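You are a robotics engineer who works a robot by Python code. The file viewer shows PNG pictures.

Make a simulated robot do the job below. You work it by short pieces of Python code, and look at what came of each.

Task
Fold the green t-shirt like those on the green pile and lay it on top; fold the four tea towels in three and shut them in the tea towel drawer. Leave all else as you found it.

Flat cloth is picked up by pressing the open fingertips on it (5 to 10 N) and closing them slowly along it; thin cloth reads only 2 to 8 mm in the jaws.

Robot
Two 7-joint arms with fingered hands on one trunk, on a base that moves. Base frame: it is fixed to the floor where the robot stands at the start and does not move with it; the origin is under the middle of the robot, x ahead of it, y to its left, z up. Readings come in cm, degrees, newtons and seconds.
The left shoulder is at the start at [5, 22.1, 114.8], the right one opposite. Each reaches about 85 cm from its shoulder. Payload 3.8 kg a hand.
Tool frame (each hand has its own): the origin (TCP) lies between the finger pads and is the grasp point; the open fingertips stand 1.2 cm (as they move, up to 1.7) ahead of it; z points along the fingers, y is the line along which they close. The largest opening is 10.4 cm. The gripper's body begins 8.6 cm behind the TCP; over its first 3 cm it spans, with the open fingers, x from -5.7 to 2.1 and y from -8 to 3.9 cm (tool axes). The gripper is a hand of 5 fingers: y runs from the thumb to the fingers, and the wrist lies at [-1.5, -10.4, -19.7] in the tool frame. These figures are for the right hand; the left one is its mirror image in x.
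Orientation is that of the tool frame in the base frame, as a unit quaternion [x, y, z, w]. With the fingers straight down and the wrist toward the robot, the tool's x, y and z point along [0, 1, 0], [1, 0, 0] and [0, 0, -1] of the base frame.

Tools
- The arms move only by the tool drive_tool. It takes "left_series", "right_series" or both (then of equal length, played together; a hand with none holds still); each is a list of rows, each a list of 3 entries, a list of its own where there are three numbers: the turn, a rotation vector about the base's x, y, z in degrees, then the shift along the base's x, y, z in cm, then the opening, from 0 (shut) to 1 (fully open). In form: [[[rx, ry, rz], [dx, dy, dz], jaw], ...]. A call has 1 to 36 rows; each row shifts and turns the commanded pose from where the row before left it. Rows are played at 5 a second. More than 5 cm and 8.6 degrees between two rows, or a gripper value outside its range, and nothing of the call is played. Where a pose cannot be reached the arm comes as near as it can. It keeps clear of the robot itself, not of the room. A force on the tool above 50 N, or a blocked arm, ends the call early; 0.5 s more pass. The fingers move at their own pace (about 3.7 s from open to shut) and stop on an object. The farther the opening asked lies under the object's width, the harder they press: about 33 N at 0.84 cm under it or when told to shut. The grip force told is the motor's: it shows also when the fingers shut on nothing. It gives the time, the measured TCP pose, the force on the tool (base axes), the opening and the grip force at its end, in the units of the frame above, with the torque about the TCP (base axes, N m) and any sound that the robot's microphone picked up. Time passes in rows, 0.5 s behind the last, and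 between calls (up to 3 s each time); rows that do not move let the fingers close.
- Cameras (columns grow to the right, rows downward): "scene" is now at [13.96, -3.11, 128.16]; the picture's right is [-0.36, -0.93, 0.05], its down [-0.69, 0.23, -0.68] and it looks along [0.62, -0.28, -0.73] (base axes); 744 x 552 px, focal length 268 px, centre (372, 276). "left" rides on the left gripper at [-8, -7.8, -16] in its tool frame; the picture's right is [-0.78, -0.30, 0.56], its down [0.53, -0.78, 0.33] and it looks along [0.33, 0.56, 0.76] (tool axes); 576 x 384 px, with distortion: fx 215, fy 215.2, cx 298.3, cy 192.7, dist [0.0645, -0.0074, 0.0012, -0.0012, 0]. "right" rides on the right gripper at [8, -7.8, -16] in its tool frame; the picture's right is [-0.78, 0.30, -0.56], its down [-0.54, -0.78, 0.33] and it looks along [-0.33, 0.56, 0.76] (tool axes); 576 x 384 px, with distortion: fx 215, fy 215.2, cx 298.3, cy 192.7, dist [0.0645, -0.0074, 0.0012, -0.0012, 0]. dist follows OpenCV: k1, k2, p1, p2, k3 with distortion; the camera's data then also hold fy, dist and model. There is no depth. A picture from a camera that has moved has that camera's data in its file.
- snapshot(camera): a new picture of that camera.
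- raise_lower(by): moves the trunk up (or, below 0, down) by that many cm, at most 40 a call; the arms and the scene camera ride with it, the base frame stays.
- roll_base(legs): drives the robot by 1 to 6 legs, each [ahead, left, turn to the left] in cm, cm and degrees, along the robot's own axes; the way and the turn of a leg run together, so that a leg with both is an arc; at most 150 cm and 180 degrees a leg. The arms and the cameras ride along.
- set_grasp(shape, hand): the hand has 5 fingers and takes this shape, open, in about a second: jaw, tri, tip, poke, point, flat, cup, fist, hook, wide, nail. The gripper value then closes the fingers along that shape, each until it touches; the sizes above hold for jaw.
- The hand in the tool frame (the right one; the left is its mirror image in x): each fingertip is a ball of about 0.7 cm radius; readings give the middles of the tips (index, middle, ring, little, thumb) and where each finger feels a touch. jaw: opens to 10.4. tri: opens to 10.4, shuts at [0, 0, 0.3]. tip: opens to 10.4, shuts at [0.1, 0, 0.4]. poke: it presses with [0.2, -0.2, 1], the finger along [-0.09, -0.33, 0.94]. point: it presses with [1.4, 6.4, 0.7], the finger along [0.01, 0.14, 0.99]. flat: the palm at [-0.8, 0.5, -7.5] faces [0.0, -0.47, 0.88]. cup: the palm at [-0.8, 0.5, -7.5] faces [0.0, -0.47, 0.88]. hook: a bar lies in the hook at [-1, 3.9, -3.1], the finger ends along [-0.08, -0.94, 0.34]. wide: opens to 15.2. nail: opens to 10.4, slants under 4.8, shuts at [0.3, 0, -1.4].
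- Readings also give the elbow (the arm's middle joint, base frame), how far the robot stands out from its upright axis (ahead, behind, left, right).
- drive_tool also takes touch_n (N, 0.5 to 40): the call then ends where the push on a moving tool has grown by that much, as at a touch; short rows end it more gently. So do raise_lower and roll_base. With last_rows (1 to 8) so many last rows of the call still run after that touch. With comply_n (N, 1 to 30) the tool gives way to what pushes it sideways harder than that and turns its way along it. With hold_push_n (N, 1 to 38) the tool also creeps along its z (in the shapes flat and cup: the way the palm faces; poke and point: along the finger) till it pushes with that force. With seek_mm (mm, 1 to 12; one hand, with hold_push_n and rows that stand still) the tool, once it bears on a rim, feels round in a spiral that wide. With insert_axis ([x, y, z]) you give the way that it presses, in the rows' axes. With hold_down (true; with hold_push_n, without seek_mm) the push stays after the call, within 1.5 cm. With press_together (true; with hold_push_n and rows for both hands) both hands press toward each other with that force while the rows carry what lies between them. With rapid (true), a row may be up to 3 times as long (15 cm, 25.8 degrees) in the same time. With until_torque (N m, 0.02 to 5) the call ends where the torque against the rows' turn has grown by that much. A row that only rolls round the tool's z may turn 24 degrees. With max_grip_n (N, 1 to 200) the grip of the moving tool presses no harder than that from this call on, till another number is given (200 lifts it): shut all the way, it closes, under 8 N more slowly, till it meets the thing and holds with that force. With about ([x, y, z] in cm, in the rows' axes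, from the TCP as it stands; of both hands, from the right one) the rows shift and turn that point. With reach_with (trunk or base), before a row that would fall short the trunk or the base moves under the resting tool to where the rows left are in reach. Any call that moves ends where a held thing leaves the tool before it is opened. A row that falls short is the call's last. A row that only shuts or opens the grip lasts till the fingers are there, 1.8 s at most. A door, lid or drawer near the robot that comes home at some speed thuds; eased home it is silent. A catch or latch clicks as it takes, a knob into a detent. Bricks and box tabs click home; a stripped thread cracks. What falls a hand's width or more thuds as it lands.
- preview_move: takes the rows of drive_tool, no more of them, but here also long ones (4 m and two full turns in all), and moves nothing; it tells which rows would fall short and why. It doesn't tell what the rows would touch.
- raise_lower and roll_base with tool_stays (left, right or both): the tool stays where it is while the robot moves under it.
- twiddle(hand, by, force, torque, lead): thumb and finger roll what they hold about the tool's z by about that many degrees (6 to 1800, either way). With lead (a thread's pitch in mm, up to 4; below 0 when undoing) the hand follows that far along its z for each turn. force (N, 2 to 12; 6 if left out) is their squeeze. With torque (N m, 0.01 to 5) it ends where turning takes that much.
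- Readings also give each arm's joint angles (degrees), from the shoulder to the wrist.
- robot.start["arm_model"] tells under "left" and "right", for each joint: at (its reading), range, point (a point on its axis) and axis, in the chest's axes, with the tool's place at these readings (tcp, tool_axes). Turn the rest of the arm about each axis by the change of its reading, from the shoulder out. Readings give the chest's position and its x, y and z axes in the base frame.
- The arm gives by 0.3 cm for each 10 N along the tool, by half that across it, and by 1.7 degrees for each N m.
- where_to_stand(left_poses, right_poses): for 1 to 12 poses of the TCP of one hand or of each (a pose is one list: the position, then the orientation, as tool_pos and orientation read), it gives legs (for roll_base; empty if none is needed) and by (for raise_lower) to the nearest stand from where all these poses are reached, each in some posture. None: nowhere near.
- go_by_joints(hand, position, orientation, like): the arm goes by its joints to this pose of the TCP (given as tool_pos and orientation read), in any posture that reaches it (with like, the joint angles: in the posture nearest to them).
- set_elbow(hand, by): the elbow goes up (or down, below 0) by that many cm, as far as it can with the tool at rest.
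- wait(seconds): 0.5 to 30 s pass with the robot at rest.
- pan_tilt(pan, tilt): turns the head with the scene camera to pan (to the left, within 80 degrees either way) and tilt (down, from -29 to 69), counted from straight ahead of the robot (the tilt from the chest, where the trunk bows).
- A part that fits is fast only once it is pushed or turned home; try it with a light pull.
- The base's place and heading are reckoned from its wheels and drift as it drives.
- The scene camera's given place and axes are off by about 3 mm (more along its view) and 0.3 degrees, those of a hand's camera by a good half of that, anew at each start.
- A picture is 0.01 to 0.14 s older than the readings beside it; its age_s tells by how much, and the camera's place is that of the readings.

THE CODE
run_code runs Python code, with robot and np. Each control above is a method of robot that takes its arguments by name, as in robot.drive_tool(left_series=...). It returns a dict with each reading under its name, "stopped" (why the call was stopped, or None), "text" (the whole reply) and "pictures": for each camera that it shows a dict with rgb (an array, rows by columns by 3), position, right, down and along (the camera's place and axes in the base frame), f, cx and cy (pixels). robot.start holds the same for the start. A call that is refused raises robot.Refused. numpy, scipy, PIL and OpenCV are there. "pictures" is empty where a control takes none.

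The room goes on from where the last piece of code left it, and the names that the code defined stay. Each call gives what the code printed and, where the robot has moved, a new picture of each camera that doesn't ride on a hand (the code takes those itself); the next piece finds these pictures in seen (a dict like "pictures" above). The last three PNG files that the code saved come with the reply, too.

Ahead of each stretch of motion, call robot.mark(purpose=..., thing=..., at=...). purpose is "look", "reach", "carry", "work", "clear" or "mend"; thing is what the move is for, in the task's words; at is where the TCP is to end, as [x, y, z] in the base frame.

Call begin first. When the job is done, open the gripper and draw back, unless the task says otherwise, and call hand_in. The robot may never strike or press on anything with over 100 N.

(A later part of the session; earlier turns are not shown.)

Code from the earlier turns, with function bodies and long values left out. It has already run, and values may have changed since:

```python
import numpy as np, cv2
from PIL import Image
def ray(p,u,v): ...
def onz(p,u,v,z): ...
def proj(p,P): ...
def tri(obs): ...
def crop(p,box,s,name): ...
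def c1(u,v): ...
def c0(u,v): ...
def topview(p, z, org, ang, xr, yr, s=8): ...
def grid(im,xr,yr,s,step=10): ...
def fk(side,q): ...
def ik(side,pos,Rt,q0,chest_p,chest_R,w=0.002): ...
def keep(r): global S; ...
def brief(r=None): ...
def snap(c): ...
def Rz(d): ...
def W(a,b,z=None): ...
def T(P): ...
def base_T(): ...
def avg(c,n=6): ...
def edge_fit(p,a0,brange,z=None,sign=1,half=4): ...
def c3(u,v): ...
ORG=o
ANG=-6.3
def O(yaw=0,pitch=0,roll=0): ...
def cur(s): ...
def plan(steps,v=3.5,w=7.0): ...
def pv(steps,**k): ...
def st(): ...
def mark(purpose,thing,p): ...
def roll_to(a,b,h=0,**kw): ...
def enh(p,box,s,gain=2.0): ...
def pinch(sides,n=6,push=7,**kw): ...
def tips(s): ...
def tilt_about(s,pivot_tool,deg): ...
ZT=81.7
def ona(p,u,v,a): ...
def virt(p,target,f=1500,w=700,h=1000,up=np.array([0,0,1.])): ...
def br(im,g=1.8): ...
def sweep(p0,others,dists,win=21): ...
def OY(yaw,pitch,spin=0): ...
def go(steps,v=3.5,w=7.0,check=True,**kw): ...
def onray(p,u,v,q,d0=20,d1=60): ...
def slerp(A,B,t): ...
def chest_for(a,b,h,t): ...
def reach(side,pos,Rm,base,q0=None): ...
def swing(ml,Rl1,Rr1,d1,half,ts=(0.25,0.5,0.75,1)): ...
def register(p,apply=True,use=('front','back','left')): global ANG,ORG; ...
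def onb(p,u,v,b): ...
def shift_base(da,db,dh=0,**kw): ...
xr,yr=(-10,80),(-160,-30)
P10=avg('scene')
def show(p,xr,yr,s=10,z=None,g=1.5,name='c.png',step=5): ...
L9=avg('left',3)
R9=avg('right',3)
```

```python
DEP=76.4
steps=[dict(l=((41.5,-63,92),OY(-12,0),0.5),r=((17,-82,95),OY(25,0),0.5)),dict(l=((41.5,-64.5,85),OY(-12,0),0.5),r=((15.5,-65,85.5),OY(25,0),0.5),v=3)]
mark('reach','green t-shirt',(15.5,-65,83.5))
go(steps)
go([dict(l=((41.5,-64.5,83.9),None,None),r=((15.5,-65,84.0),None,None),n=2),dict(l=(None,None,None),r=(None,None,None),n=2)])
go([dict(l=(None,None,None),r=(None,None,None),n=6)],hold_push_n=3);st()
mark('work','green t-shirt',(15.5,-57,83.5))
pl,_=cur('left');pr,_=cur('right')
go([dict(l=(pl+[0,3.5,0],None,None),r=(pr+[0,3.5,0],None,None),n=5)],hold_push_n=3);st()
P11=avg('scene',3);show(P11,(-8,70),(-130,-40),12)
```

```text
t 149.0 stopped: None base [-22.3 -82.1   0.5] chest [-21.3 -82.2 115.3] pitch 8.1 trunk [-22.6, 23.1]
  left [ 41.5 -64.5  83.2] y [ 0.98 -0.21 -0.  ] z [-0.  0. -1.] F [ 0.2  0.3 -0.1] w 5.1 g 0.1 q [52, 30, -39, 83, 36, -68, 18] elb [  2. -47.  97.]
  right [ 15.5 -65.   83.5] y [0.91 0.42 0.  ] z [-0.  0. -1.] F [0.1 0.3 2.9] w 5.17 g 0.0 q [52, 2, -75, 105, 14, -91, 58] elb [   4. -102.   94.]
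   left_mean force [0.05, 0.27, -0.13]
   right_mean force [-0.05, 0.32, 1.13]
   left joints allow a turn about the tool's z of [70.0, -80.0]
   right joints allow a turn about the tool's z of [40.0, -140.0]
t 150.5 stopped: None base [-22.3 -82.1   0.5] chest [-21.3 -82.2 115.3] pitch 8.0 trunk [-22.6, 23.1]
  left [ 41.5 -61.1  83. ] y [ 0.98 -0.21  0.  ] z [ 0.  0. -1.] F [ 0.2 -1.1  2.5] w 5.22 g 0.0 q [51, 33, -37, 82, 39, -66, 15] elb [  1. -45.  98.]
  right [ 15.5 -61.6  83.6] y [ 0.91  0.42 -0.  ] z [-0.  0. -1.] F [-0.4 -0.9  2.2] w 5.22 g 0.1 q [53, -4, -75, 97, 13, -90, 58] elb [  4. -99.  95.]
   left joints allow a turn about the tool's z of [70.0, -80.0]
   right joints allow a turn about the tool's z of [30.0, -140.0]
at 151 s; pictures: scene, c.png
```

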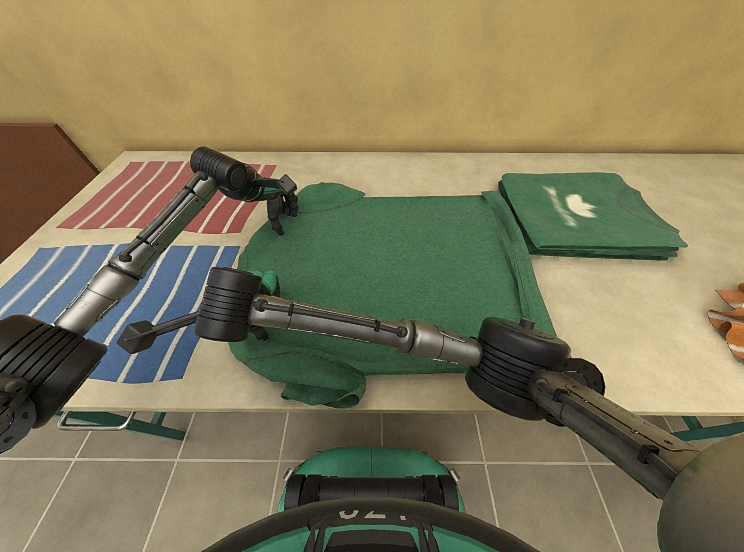

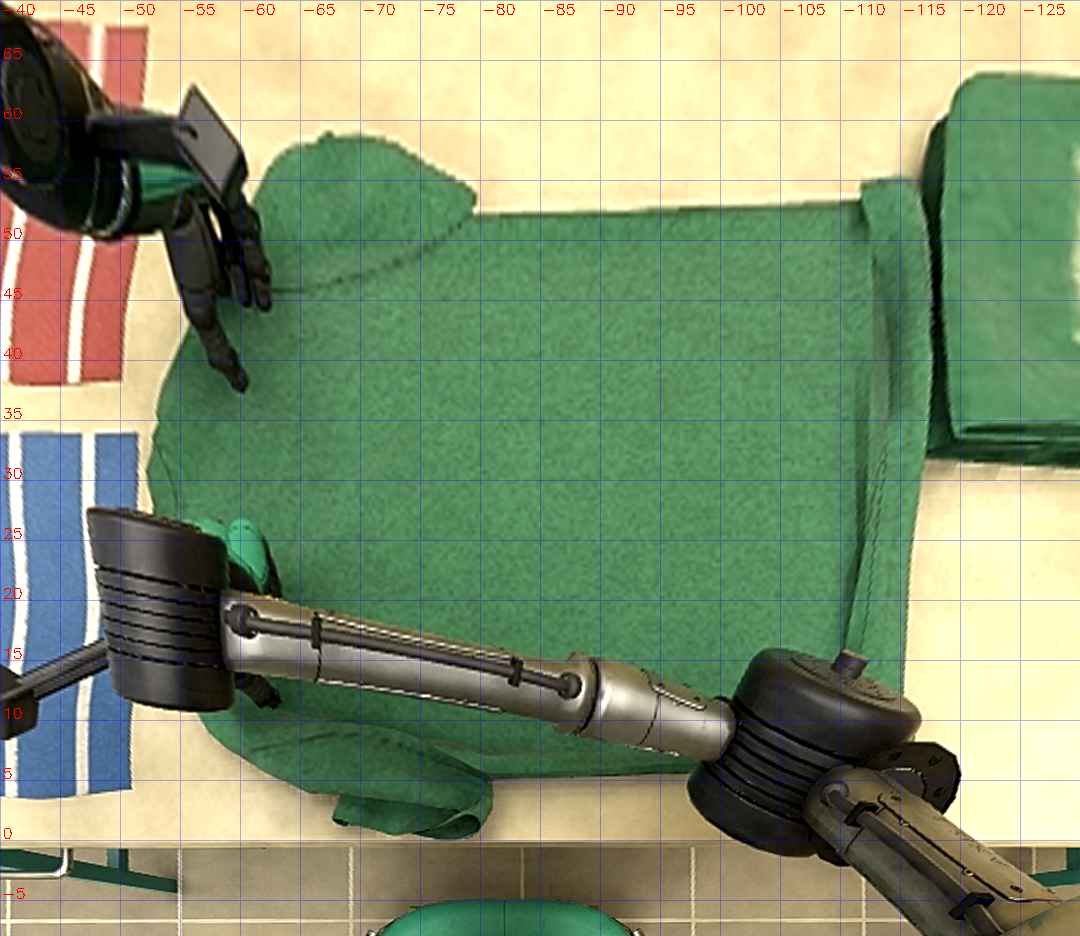

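```python
pl,_=cur('left');pr,_=cur('right')
go([dict(l=(pl+[0,5.2,0],None,None),r=(pr+[0,5.2,0],None,None),n=7)],hold_push_n=3);st()
pl,_=cur('left');pr,_=cur('right')
mark('clear','green t-shirt',(14,-100,98))
go([dict(l=(pl+[0,0,3],None,None),r=(pr+[0,0,3],None,None),n=2),dict(l=((33,-53,96),OY(-25,0),0.45),r=((17,-80,96),OY(25,0),0.45)),dict(l=((22,-54,100),OY(-30,0),0.45),r=((16,-108,98),OY(30,0),0.45))]);st()
P11=avg('scene',5);show(P11,(-8,70),(-130,-35),14)
Image.fromarray(enh(P11,(440,165,580,390),6,1.8)).save('b.png')
R9=avg('right',4);Image.fromarray(br(R9['rgb'],1.6)).resize((1440,960),Image.BICUBIC).save('a.png')
```

```text
t 152.6 stopped: None base [-22.3 -82.1   0.5] chest [-21.4 -82.2 115.3] pitch 8.0 trunk [-22.6, 23.1]
  left [ 41.4 -55.8  82.9] y [ 0.98 -0.21  0.  ] z [ 0.  0. -1.] F [ 0.1 -0.9  2.5] w 5.24 g 0.0 q [49, 38, -34, 81, 44, -64, 8] elb [  0. -43.  98.]
  right [ 15.4 -56.3  83.6] y [ 0.91  0.42 -0.  ] z [-0.  0. -1.] F [-0.5 -0.8  2.8] w 5.17 g 0.0 q [54, -14, -76, 85, 11, -87, 58] elb [  3. -94.  96.]
   left joints allow a turn about the tool's z of [70.0, -70.0]
   right joints allow a turn about the tool's z of [10.0, -110.0]
t 157.1 stopped: None base [-22.3 -82.1   0.5] chest [-21.2 -82.1 115.3] pitch 8.1 trunk [-22.6, 23.1]
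  left [ 22.1 -54.   99.9] y [ 0.86 -0.5  -0.  ] z [-0.  0. -1.] F [ 0.1  0.  -0.3] w 4.68 g 0.0 q [24, 72, 0, 125, 81, -76, 5] elb [-12. -32. 107.]
  right [  16.  -108.    97.9] y [ 0.87  0.5  -0.  ] z [-0. -0. -1.] F [ 0.   0.8 -0.6] w 4.73 g 0.0 q [62, 103, -50, 140, 90, -51, 13] elb [ -19. -133.  119.]
   left joints allow a turn about the tool's z of [180.0, -70.0]
   right joints allow a turn about the tool's z of [10.0, -200.0]
at 157 s; pictures: scene, c.png, b.png, a.png
```

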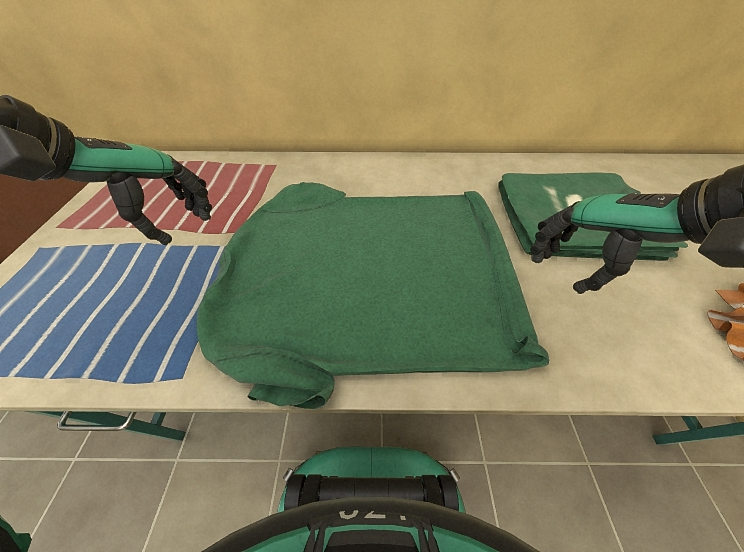

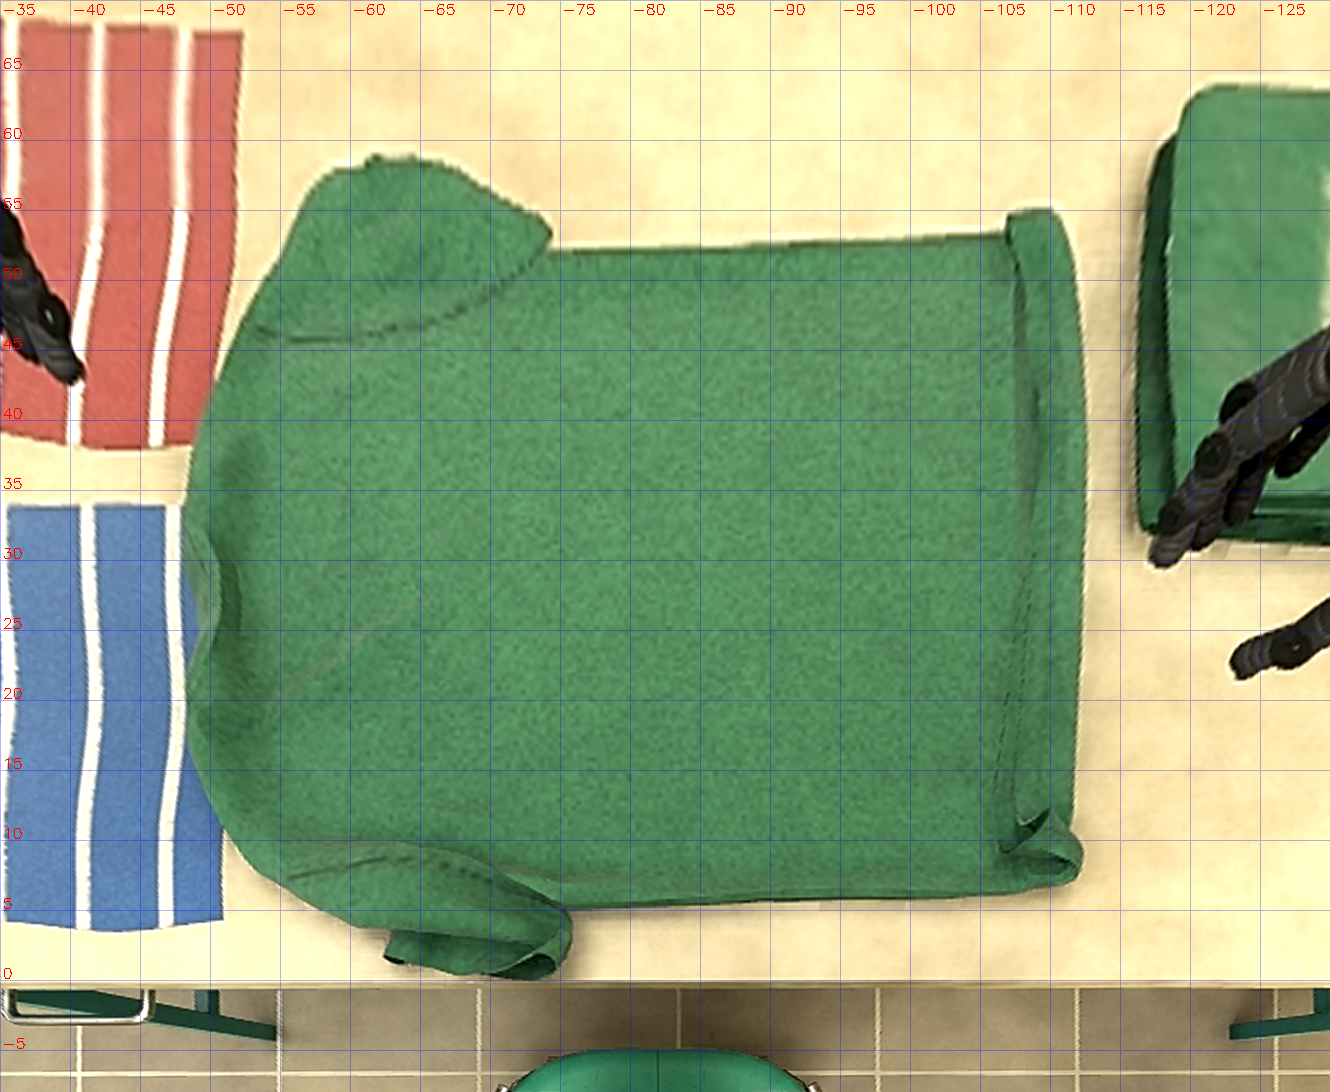

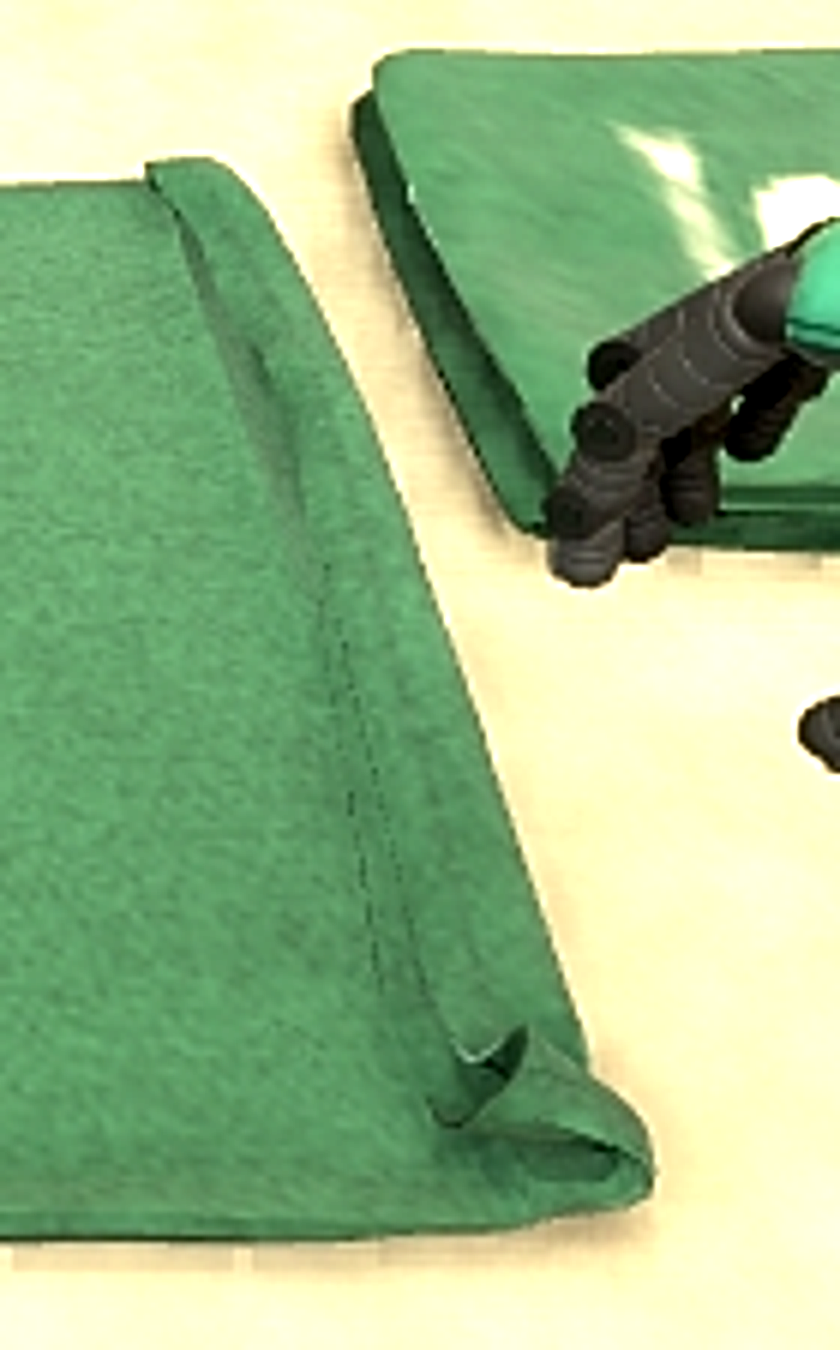

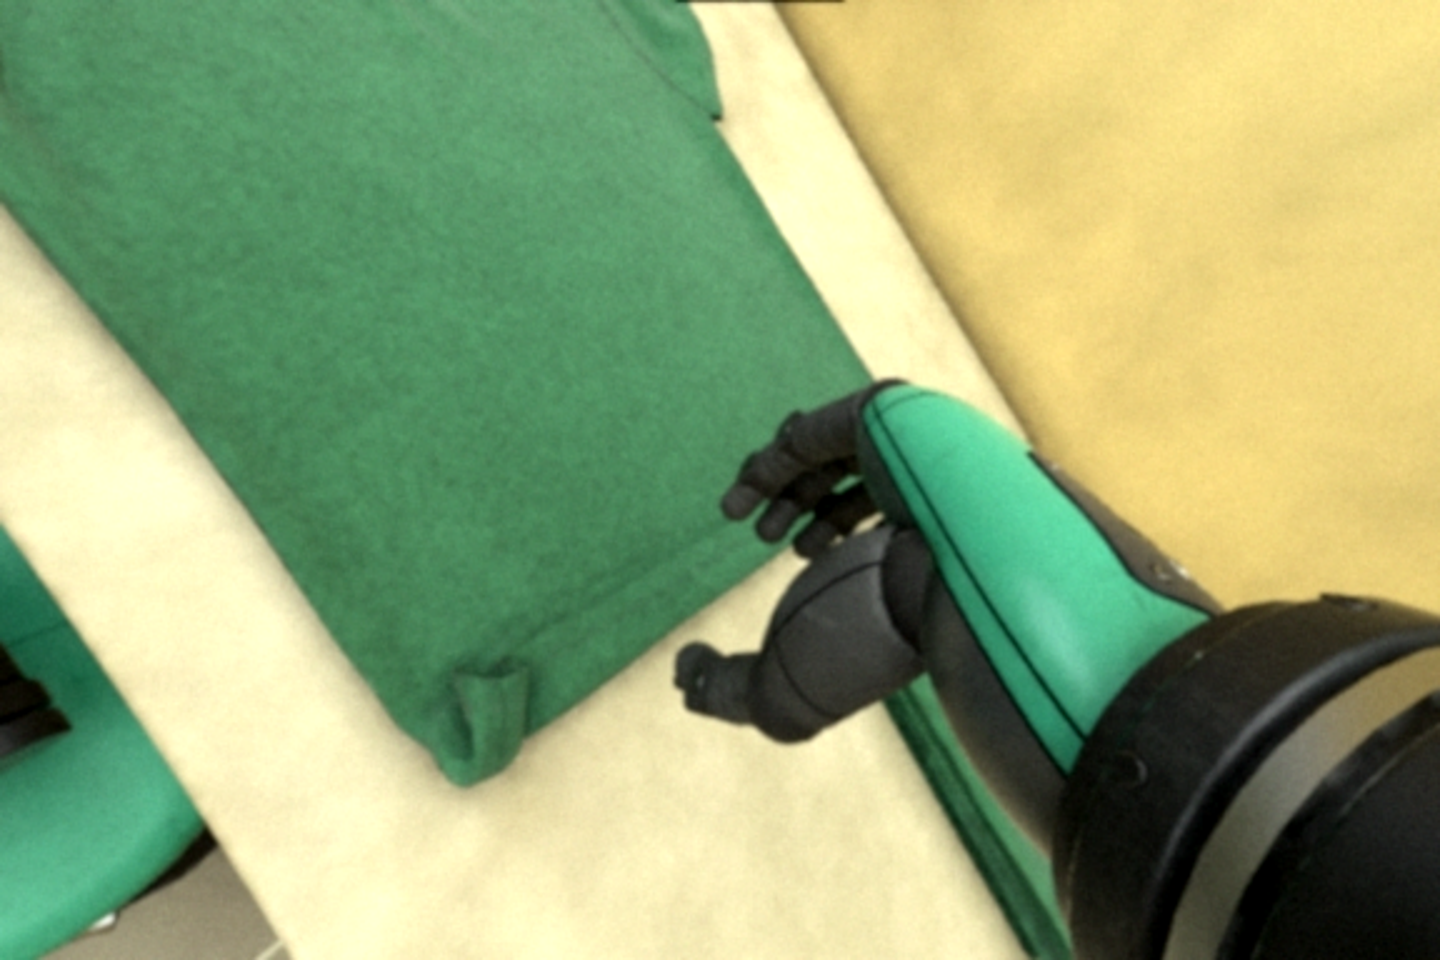

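```python
for nm,a,b in [('corner',(430,1100),(455,672)),('lip',(525,1027),(527,668)),('right end',(650,1190),(465,785))]:
    X,res=tri([(P11,440+a[0]/6,165+a[1]/6),(R9,b[0]/2.5,b[1]/2.5)]);print(nm,T(X).round(1),np.round(res,2))
mark('reach','green t-shirt',(9.5,-107.5,90))
keep(robot.raise_lower(by=17,tool_stays='both'))
keep(robot.pan_tilt(pan=0,tilt=58))
go([dict(l=((4,-63,93),OY(-25,10),0.42),r=((9.5,-108.5,91),OY(10,0),0.45))]);st()
L12=avg('left',5);R12=avg('right',5);P12=avg('scene',5)
Image.fromarray(enh(L12,(200,100,500,330),5,1.7)).save('a.png')
Image.fromarray(enh(R12,(100,120,360,340),5,1.7)).save('b.png')
show(P12,(-8,25),(-120,-45),20)
```

```text
corner [   9.6 -105.8   83.2] [0.12 0.12]
lip [  11.2 -107.5   85.8] [0.6 0.6]
right end [   7.3 -110.4   83.8] [0.59 0.59]
t 163.4 stopped: None base [-22.3 -82.1   0.5] chest [-25.  -82.2 132.6] pitch 0.6 trunk [-39.6, 6.1]
  left [  4. -63.  93.] y [ 0.89 -0.42  0.17] z [ 0.16 -0.07 -0.99] F [0.3 0.3 0. ] w 4.41 g 0.0 q [-51, 48, 1, 142, 16, -36, 17] elb [-35. -39. 118.]
  right [   9.6 -108.5   91. ] y [0.98 0.18 0.  ] z [ 0.  0. -1.] F [-0.5  0.1  0. ] w 4.73 g 0.0 q [32, 86, -78, 132, 10, -40, 74] elb [ -18. -133.  129.]
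   left joints allow a turn about the tool's z of [160.0, -10.0]
   right joints allow a turn about the tool's z of [120.0, -20.0]
at 163 s; pictures: scene, a.png, b.png, c.png
```

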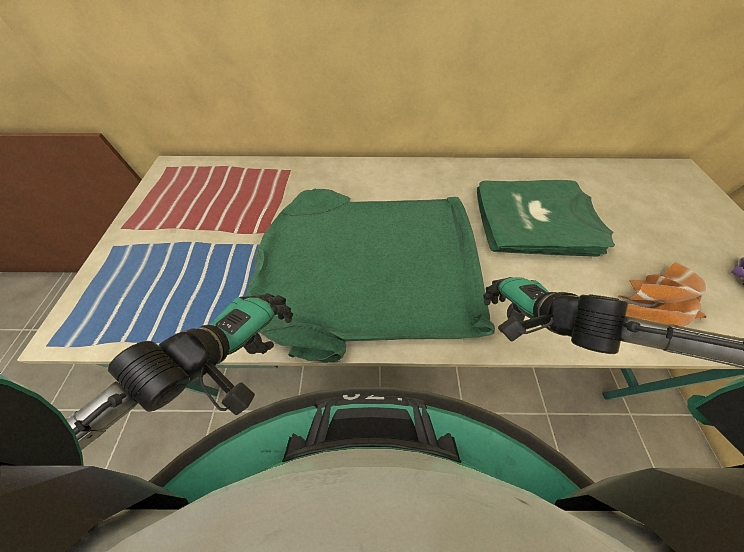

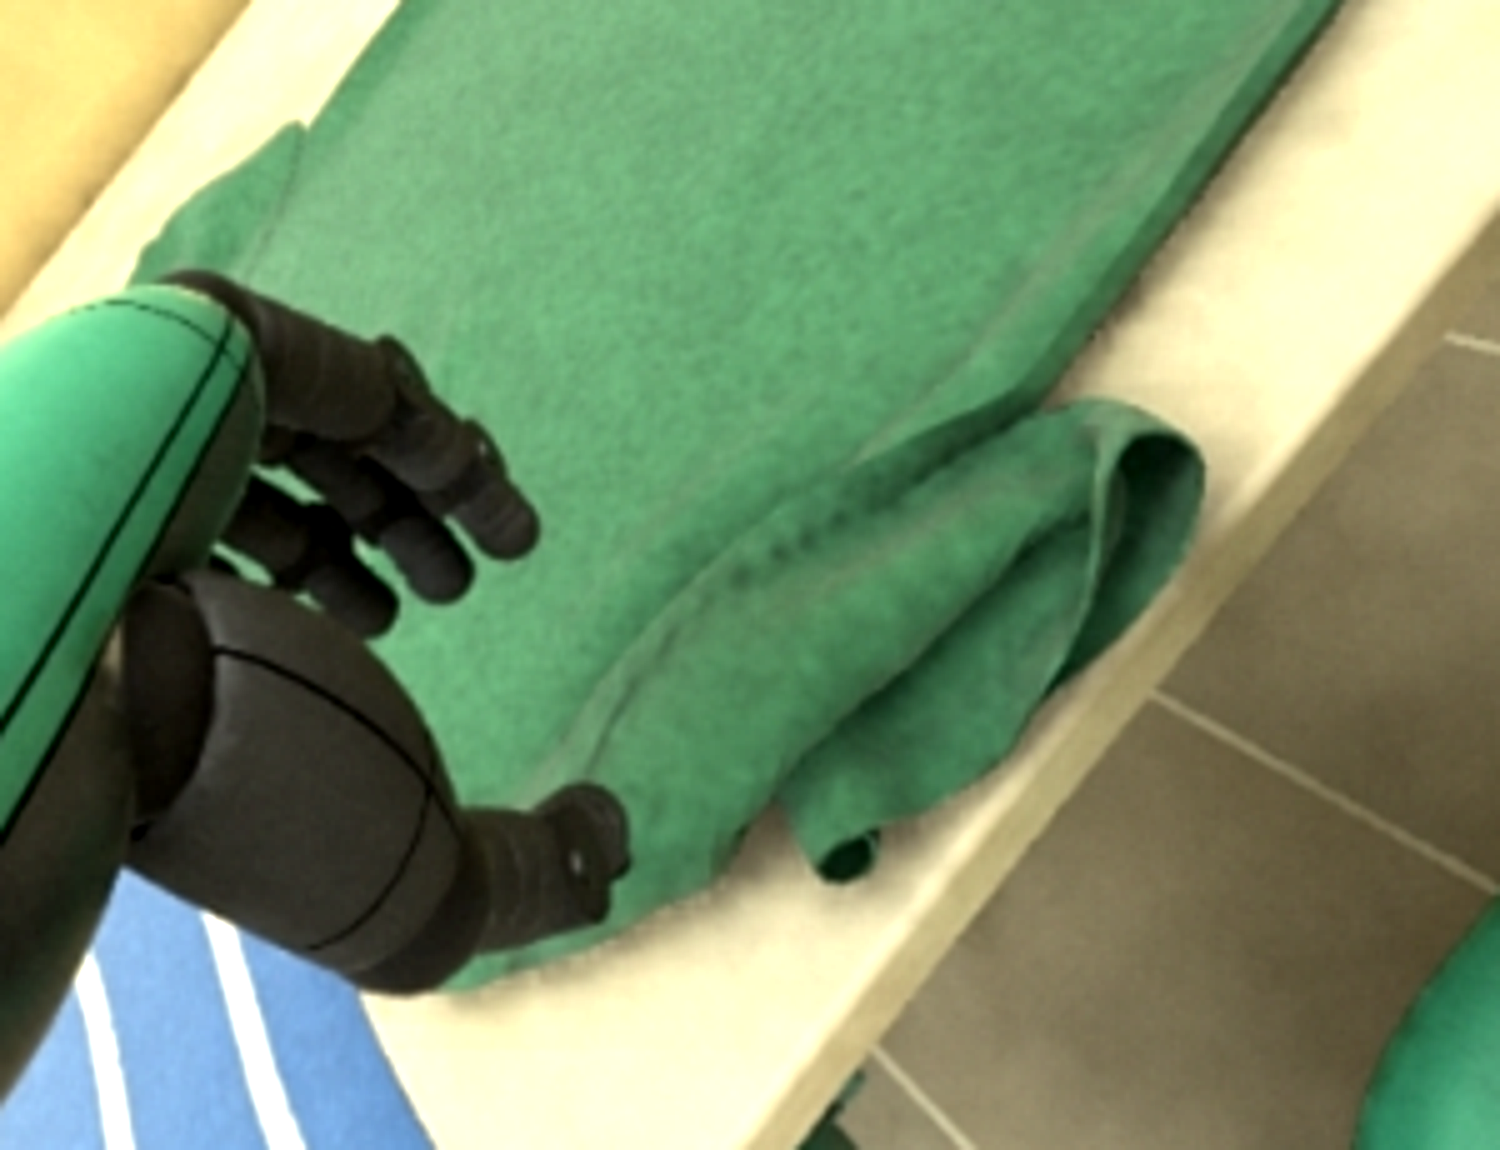

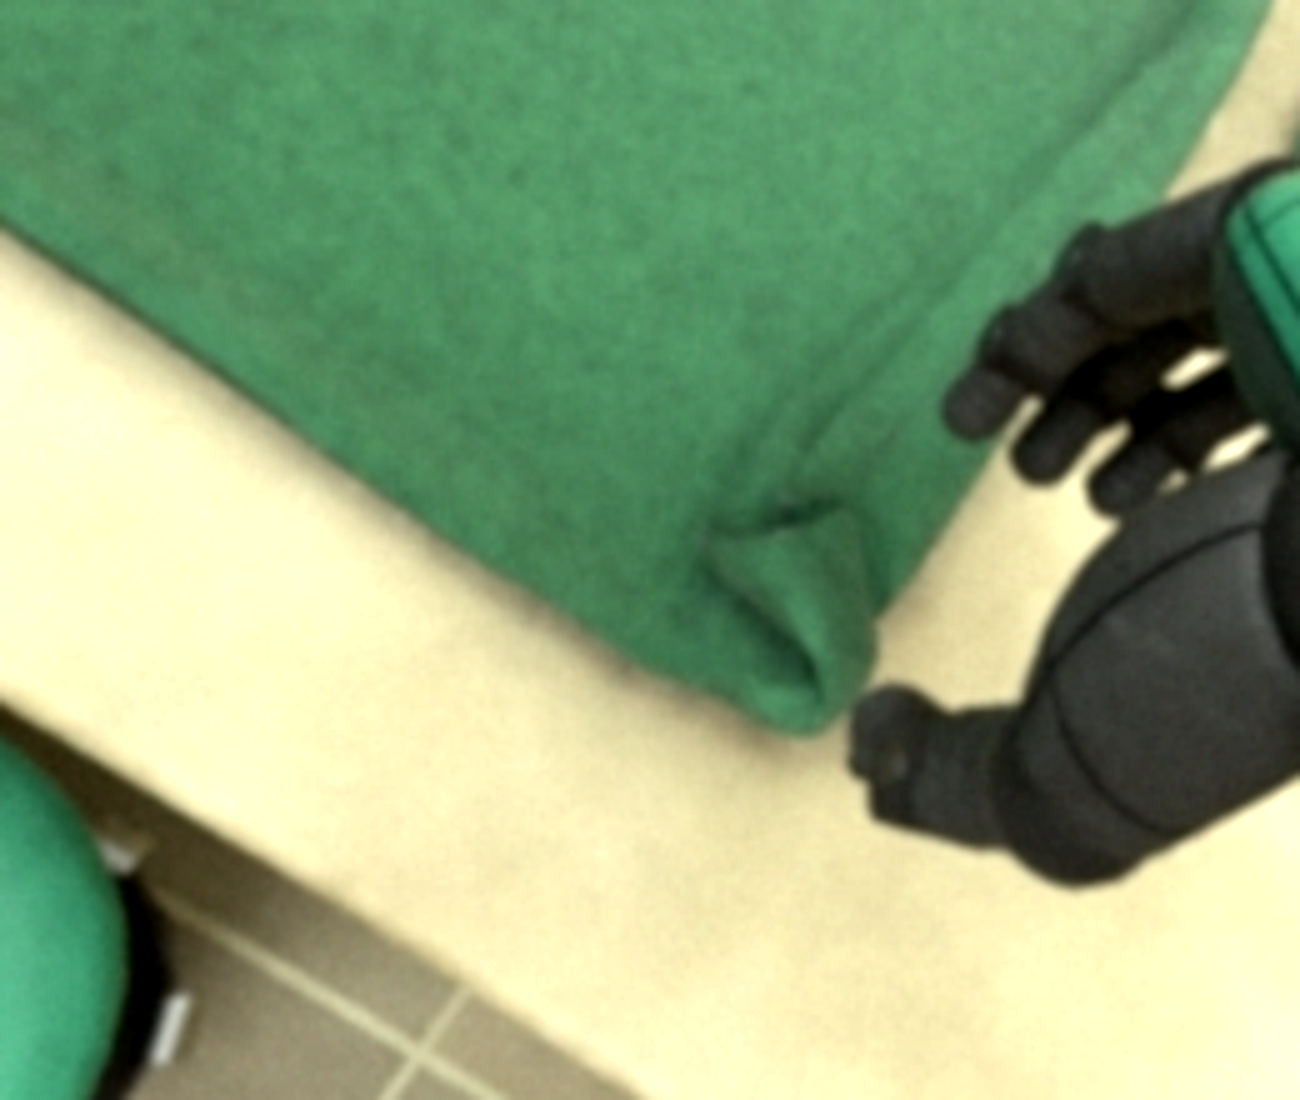

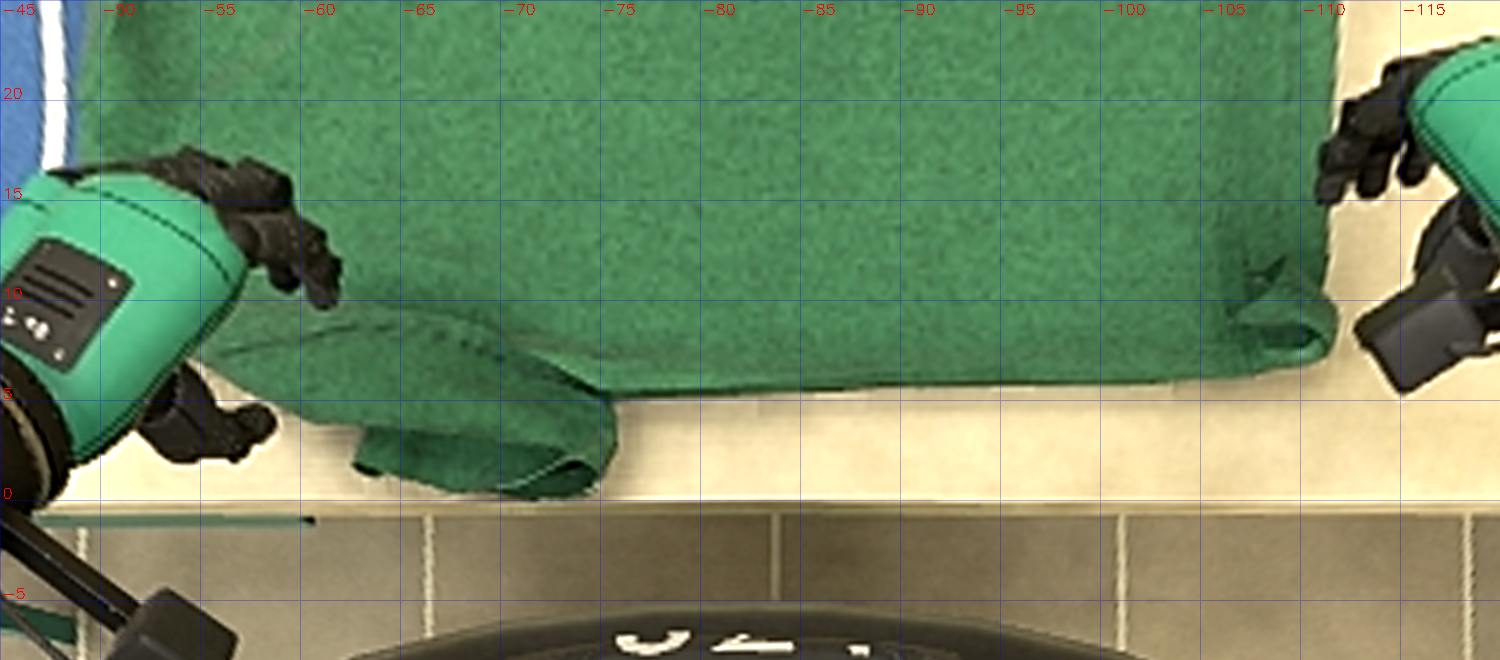

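```python
for uv in [(825,860),(850,882),(880,830),(785,790),(1000,765),(900,740)]:
    print(uv,T(onz(L12,200+uv[0]/5,100+uv[1]/5,82.4)).round(1))
for uv in [(708,545),(850,505),(810,735),(875,640)]:
    print('R',uv,T(onz(R12,100+uv[0]/5,120+uv[1]/5,84)).round(1))
Rl=O(-80,20); print(Rl[:,1],Rl[:,2])
steps=[dict(l=((1.5,-63.4,86),Rl,0.4),r=((9.5,-107.0,86.5),OY(8,0),0.42)),dict(l=((1.6,-63.6,84.4),Rl,0.4),r=((9.4,-107.0,84.2),None,0.42),n=3)]
pv(steps)
```

```text
(825, 860) [  2.5 -63.   82.4]
(850, 882) [  1.8 -63.   82.4]
(880, 830) [  2.  -64.3  82.4]
(785, 790) [  4.2 -63.5  82.4]
(1000, 765) [  0.9 -67.1  82.4]
(900, 740) [  2.8 -66.2  82.4]
R (708, 545) [   9.6 -105.7   84. ]
R (850, 505) [  12.6 -107.9   84. ]
R (810, 735) [   7.7 -110.    84. ]
R (875, 640) [  10.4 -110.2   84. ]
[ 0.16317591 -0.98480775  0.05939117] [ 0.34202014  0.         -0.93969262]
12 rows: every row is in reach
left fingertips at the last pose, as now bent (base frame): [[61.0, -77.2, 84.0], [62.6, -77.1, 84.5], [64.1, -77.0, 85.5], [65.0, -77.1, 87.1], [61.2, -71.3, 83.9]]
right fingertips at the last pose, as now bent (base frame): [[67.7, -117.5, 83.8], [67.7, -119.2, 83.8], [67.9, -120.9, 84.2], [68.1, -122.3, 85.5], [61.5, -118.3, 84.0]]
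at 163 s; pictures: scene
```

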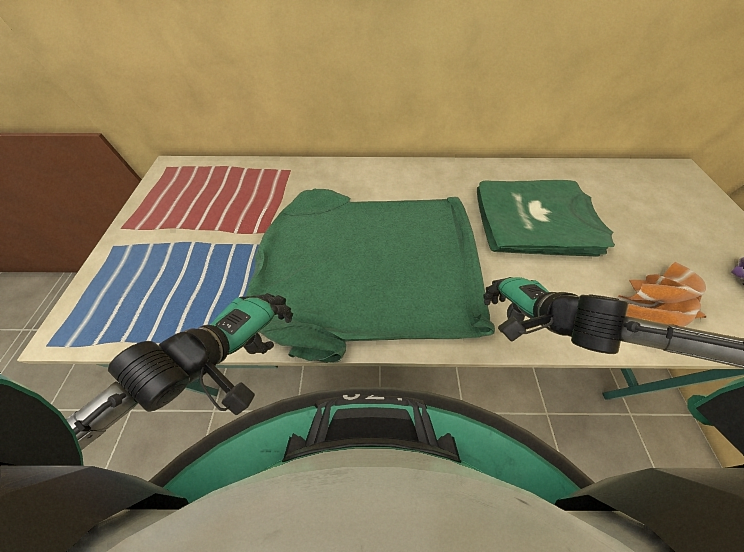

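```python
steps=[dict(l=((2.0,-63.4,86.5),Rl,0.4),r=((9.9,-107.0,87),OY(8,0),0.48)),dict(l=((2.4,-63.6,84.4),Rl,0.4),r=((9.8,-107.0,84.2),None,0.48),n=3)]
mark('reach','green t-shirt',(2.4,-63.6,83))
go(steps)
go([dict(l=((2.4,-63.6,82),None,None),v=0.4)],touch_n=4);st();print(tips('left').round(1))
L12=avg('left',3);R12=avg('right',3)
Image.fromarray(np.hstack([enh(L12,(220,140,400,320),5,1.7),enh(R12,(190,140,370,320),5,1.7)])).save('a.png')
```

```text
STOPPED stopped in row 5 (left hand): the force on the tool changed by as much as was asked; the commanded pose now lies on the row's line, as far along as the tool got
t 167.8 stopped: stopped in row 5 (left hand): the force on the tool changed by as much as was asked; the commanded pose now lies on the row's line, as far along as the tool got base [-22.3 -82.1   0.5] chest [-25.  -82.2 132.6] pitch 0.6 trunk [-39.6, 6.1]
  left [  2.4 -63.6  83.2] y [ 0.16 -0.98  0.06] z [ 0.34  0.   -0.94] F [-0.   0.1  0.1] w 4.21 g 0.0 q [-6, 73, -52, 121, 44, -12, -37] elb [-21. -33. 122.]
  right [   9.8 -107.    84.2] y [0.99 0.13 0.  ] z [ 0.  0. -1.] F [-0.3  0.2 -0.3] w 4.96 g 0.0 q [26, 75, -79, 121, -1, -42, 82] elb [ -16. -132.  123.]
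   left joints allow a turn about the tool's z of [230.0, -80.0]
   stopped in row 5 (left hand) the force on the tool changed by as much as was asked; the commanded pose now lies on the row's line, as far along as the tool got
[[  2.5 -66.4  82.8]
 [  4.  -66.2  83.4]
 [  5.5 -65.9  84.2]
 [  6.4 -65.9  86. ]
 [  2.  -60.7  82.7]]
at 168 s; pictures: scene, a.png
```

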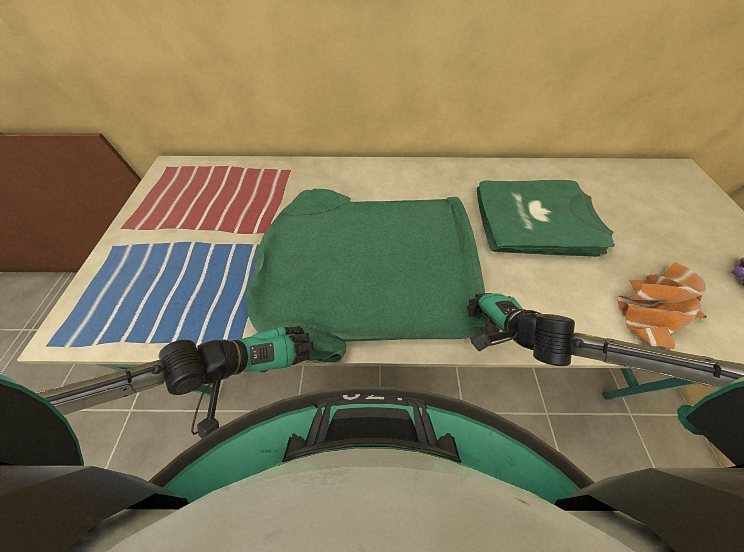

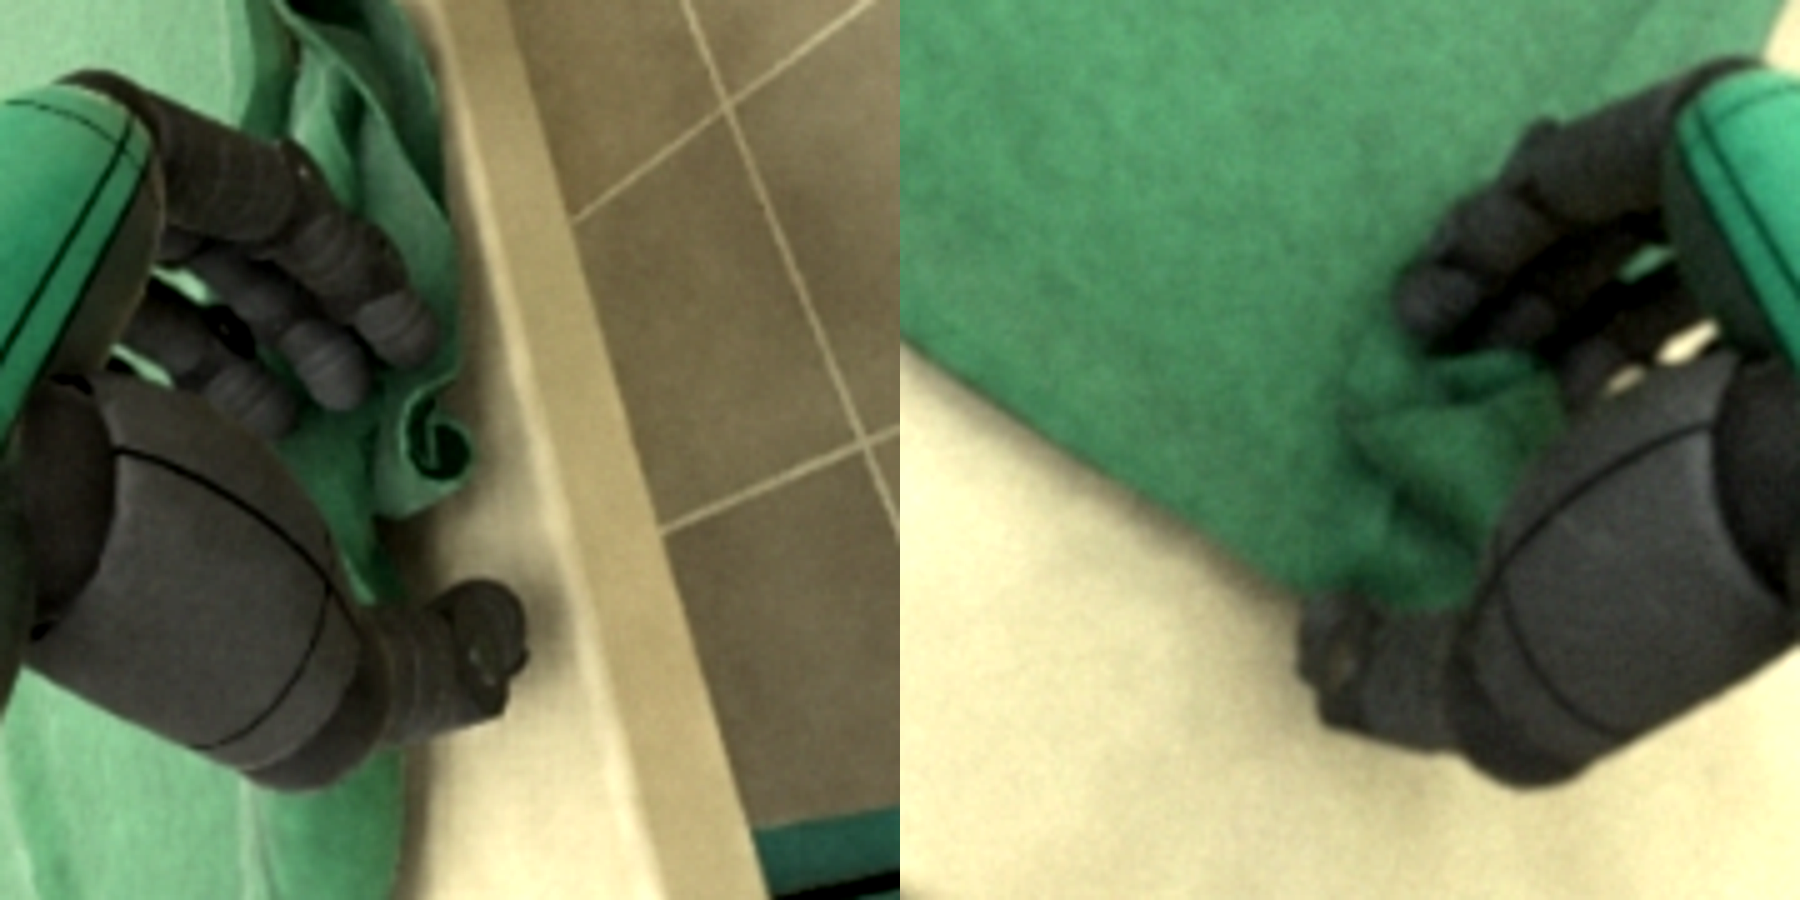

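```python
pinch(['left'],n=7,push=5)
go([dict(r=(None,None,0.25),n=3),dict(r=(None,None,0),n=5)]);st()
L12=avg('left',3);R12=avg('right',3)
Image.fromarray(np.hstack([enh(L12,(220,140,400,320),5,1.7),enh(R12,(190,140,370,320),5,1.7)])).save('a.png')
```

```text
t 173.7 stopped: None base [-22.3 -82.1   0.5] chest [-25.1 -82.2 132.6] pitch 0.6 trunk [-39.6, 6.1]
  left [  2.6 -63.6  83.2] y [ 0.17 -0.98  0.06] z [ 0.35 -0.   -0.94] F [1.5 0.3 8.6] w 0.17 g 32.7 q [-5, 73, -53, 121, 44, -11, -38] elb [-21. -33. 122.]
  right [   9.8 -107.    84.2] y [0.99 0.13 0.  ] z [ 0.  0. -1.] F [-0.2  0.3  0.1] w 0.64 g 32.4 q [26, 75, -79, 121, -1, -42, 82] elb [ -16. -132.  123.]
   left_mean force [1.24, 0.29, 8.31]
   right_mean force [-0.21, 0.32, -0.18]
   right joints allow a turn about the tool's z of [130.0, -30.0]
at 174 s; pictures: scene, a.png
```

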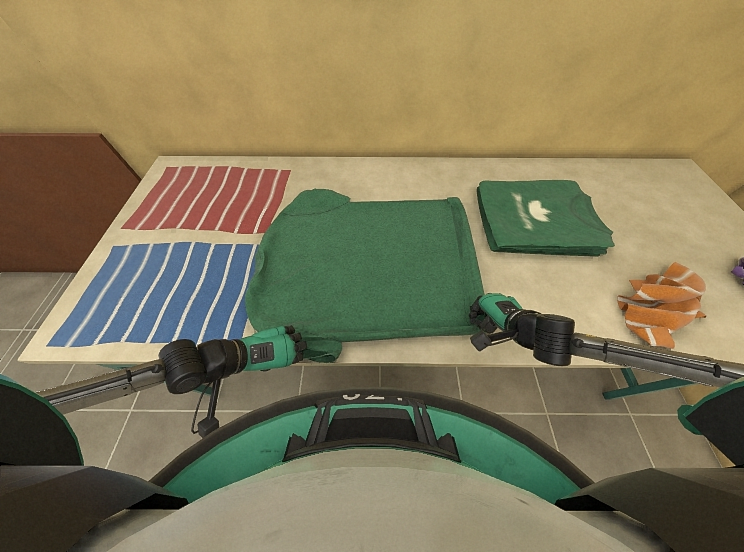

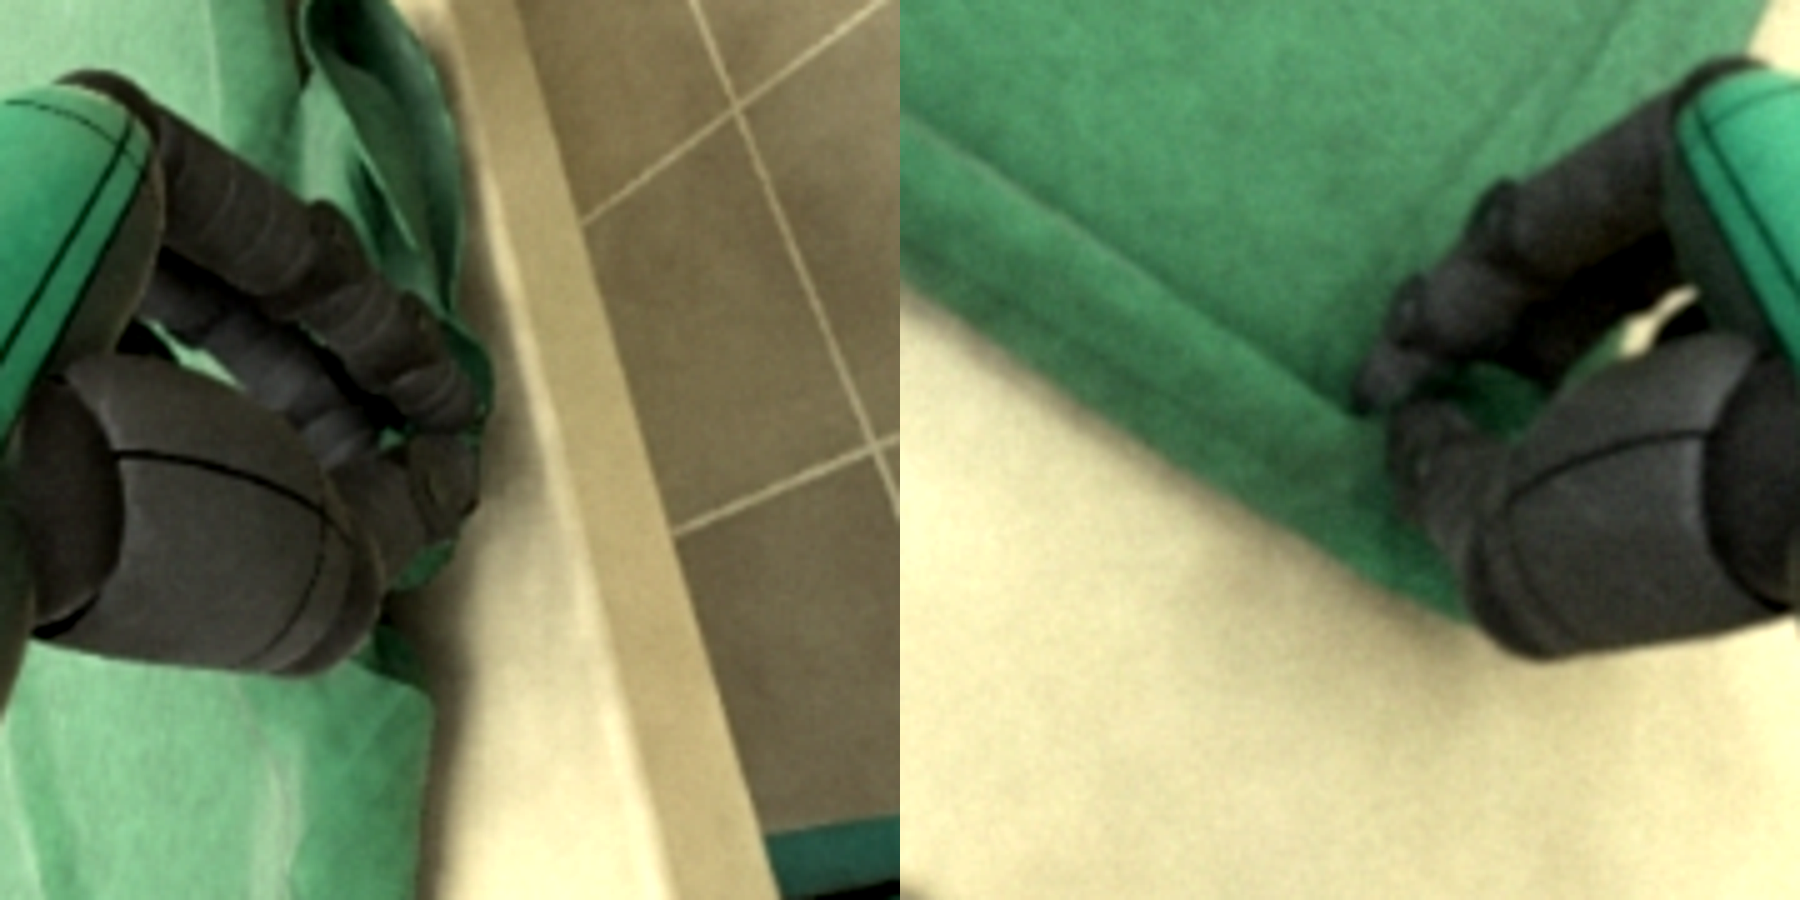

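```python
mark('work','green t-shirt',(6,-114.5,87))
go([dict(l=((2,-63.6,86),None,0),r=((9,-109,86.5),None,0),n=3),dict(l=((0,-62.5,93),O(-70,15),0),r=((6,-114.5,87),OY(25,0),0),n=6)]);st()
L12=avg('left',3);R12=avg('right',3);P12=avg('scene',3)
Image.fromarray(br(np.hstack([L12['rgb'],R12['rgb']]),1.5)).resize((1728,576),Image.LANCZOS).save('a.png')
Image.fromarray(enh(P12,(220,175,560,385),5,1.6)).save('b.png')
```

```text
t 176.1 stopped: None base [-22.3 -82.1   0.5] chest [-25.1 -82.2 132.6] pitch 0.6 trunk [-39.6, 6.1]
  left [ -0.1 -62.5  92.7] y [ 0.32 -0.94  0.09] z [ 0.25 -0.   -0.97] F [-2.  -8.  -1.3] w 0.08 g 32.6 q [-18, 97, -39, 140, -1, -11, 31] elb [-19. -31. 134.]
  right [   5.9 -114.3   87. ] y [0.91 0.42 0.  ] z [ 0.  0. -1.] F [-0.4  4.   0.5] w 0.49 g 33.0 q [25, 93, -80, 122, 0, -14, 71] elb [ -20. -134.  132.]
   left joints allow a turn about the tool's z of [60.0, -30.0]
   right joints allow a turn about the tool's z of [150.0, 0.0]
at 177 s; pictures: scene, a.png, b.png
```

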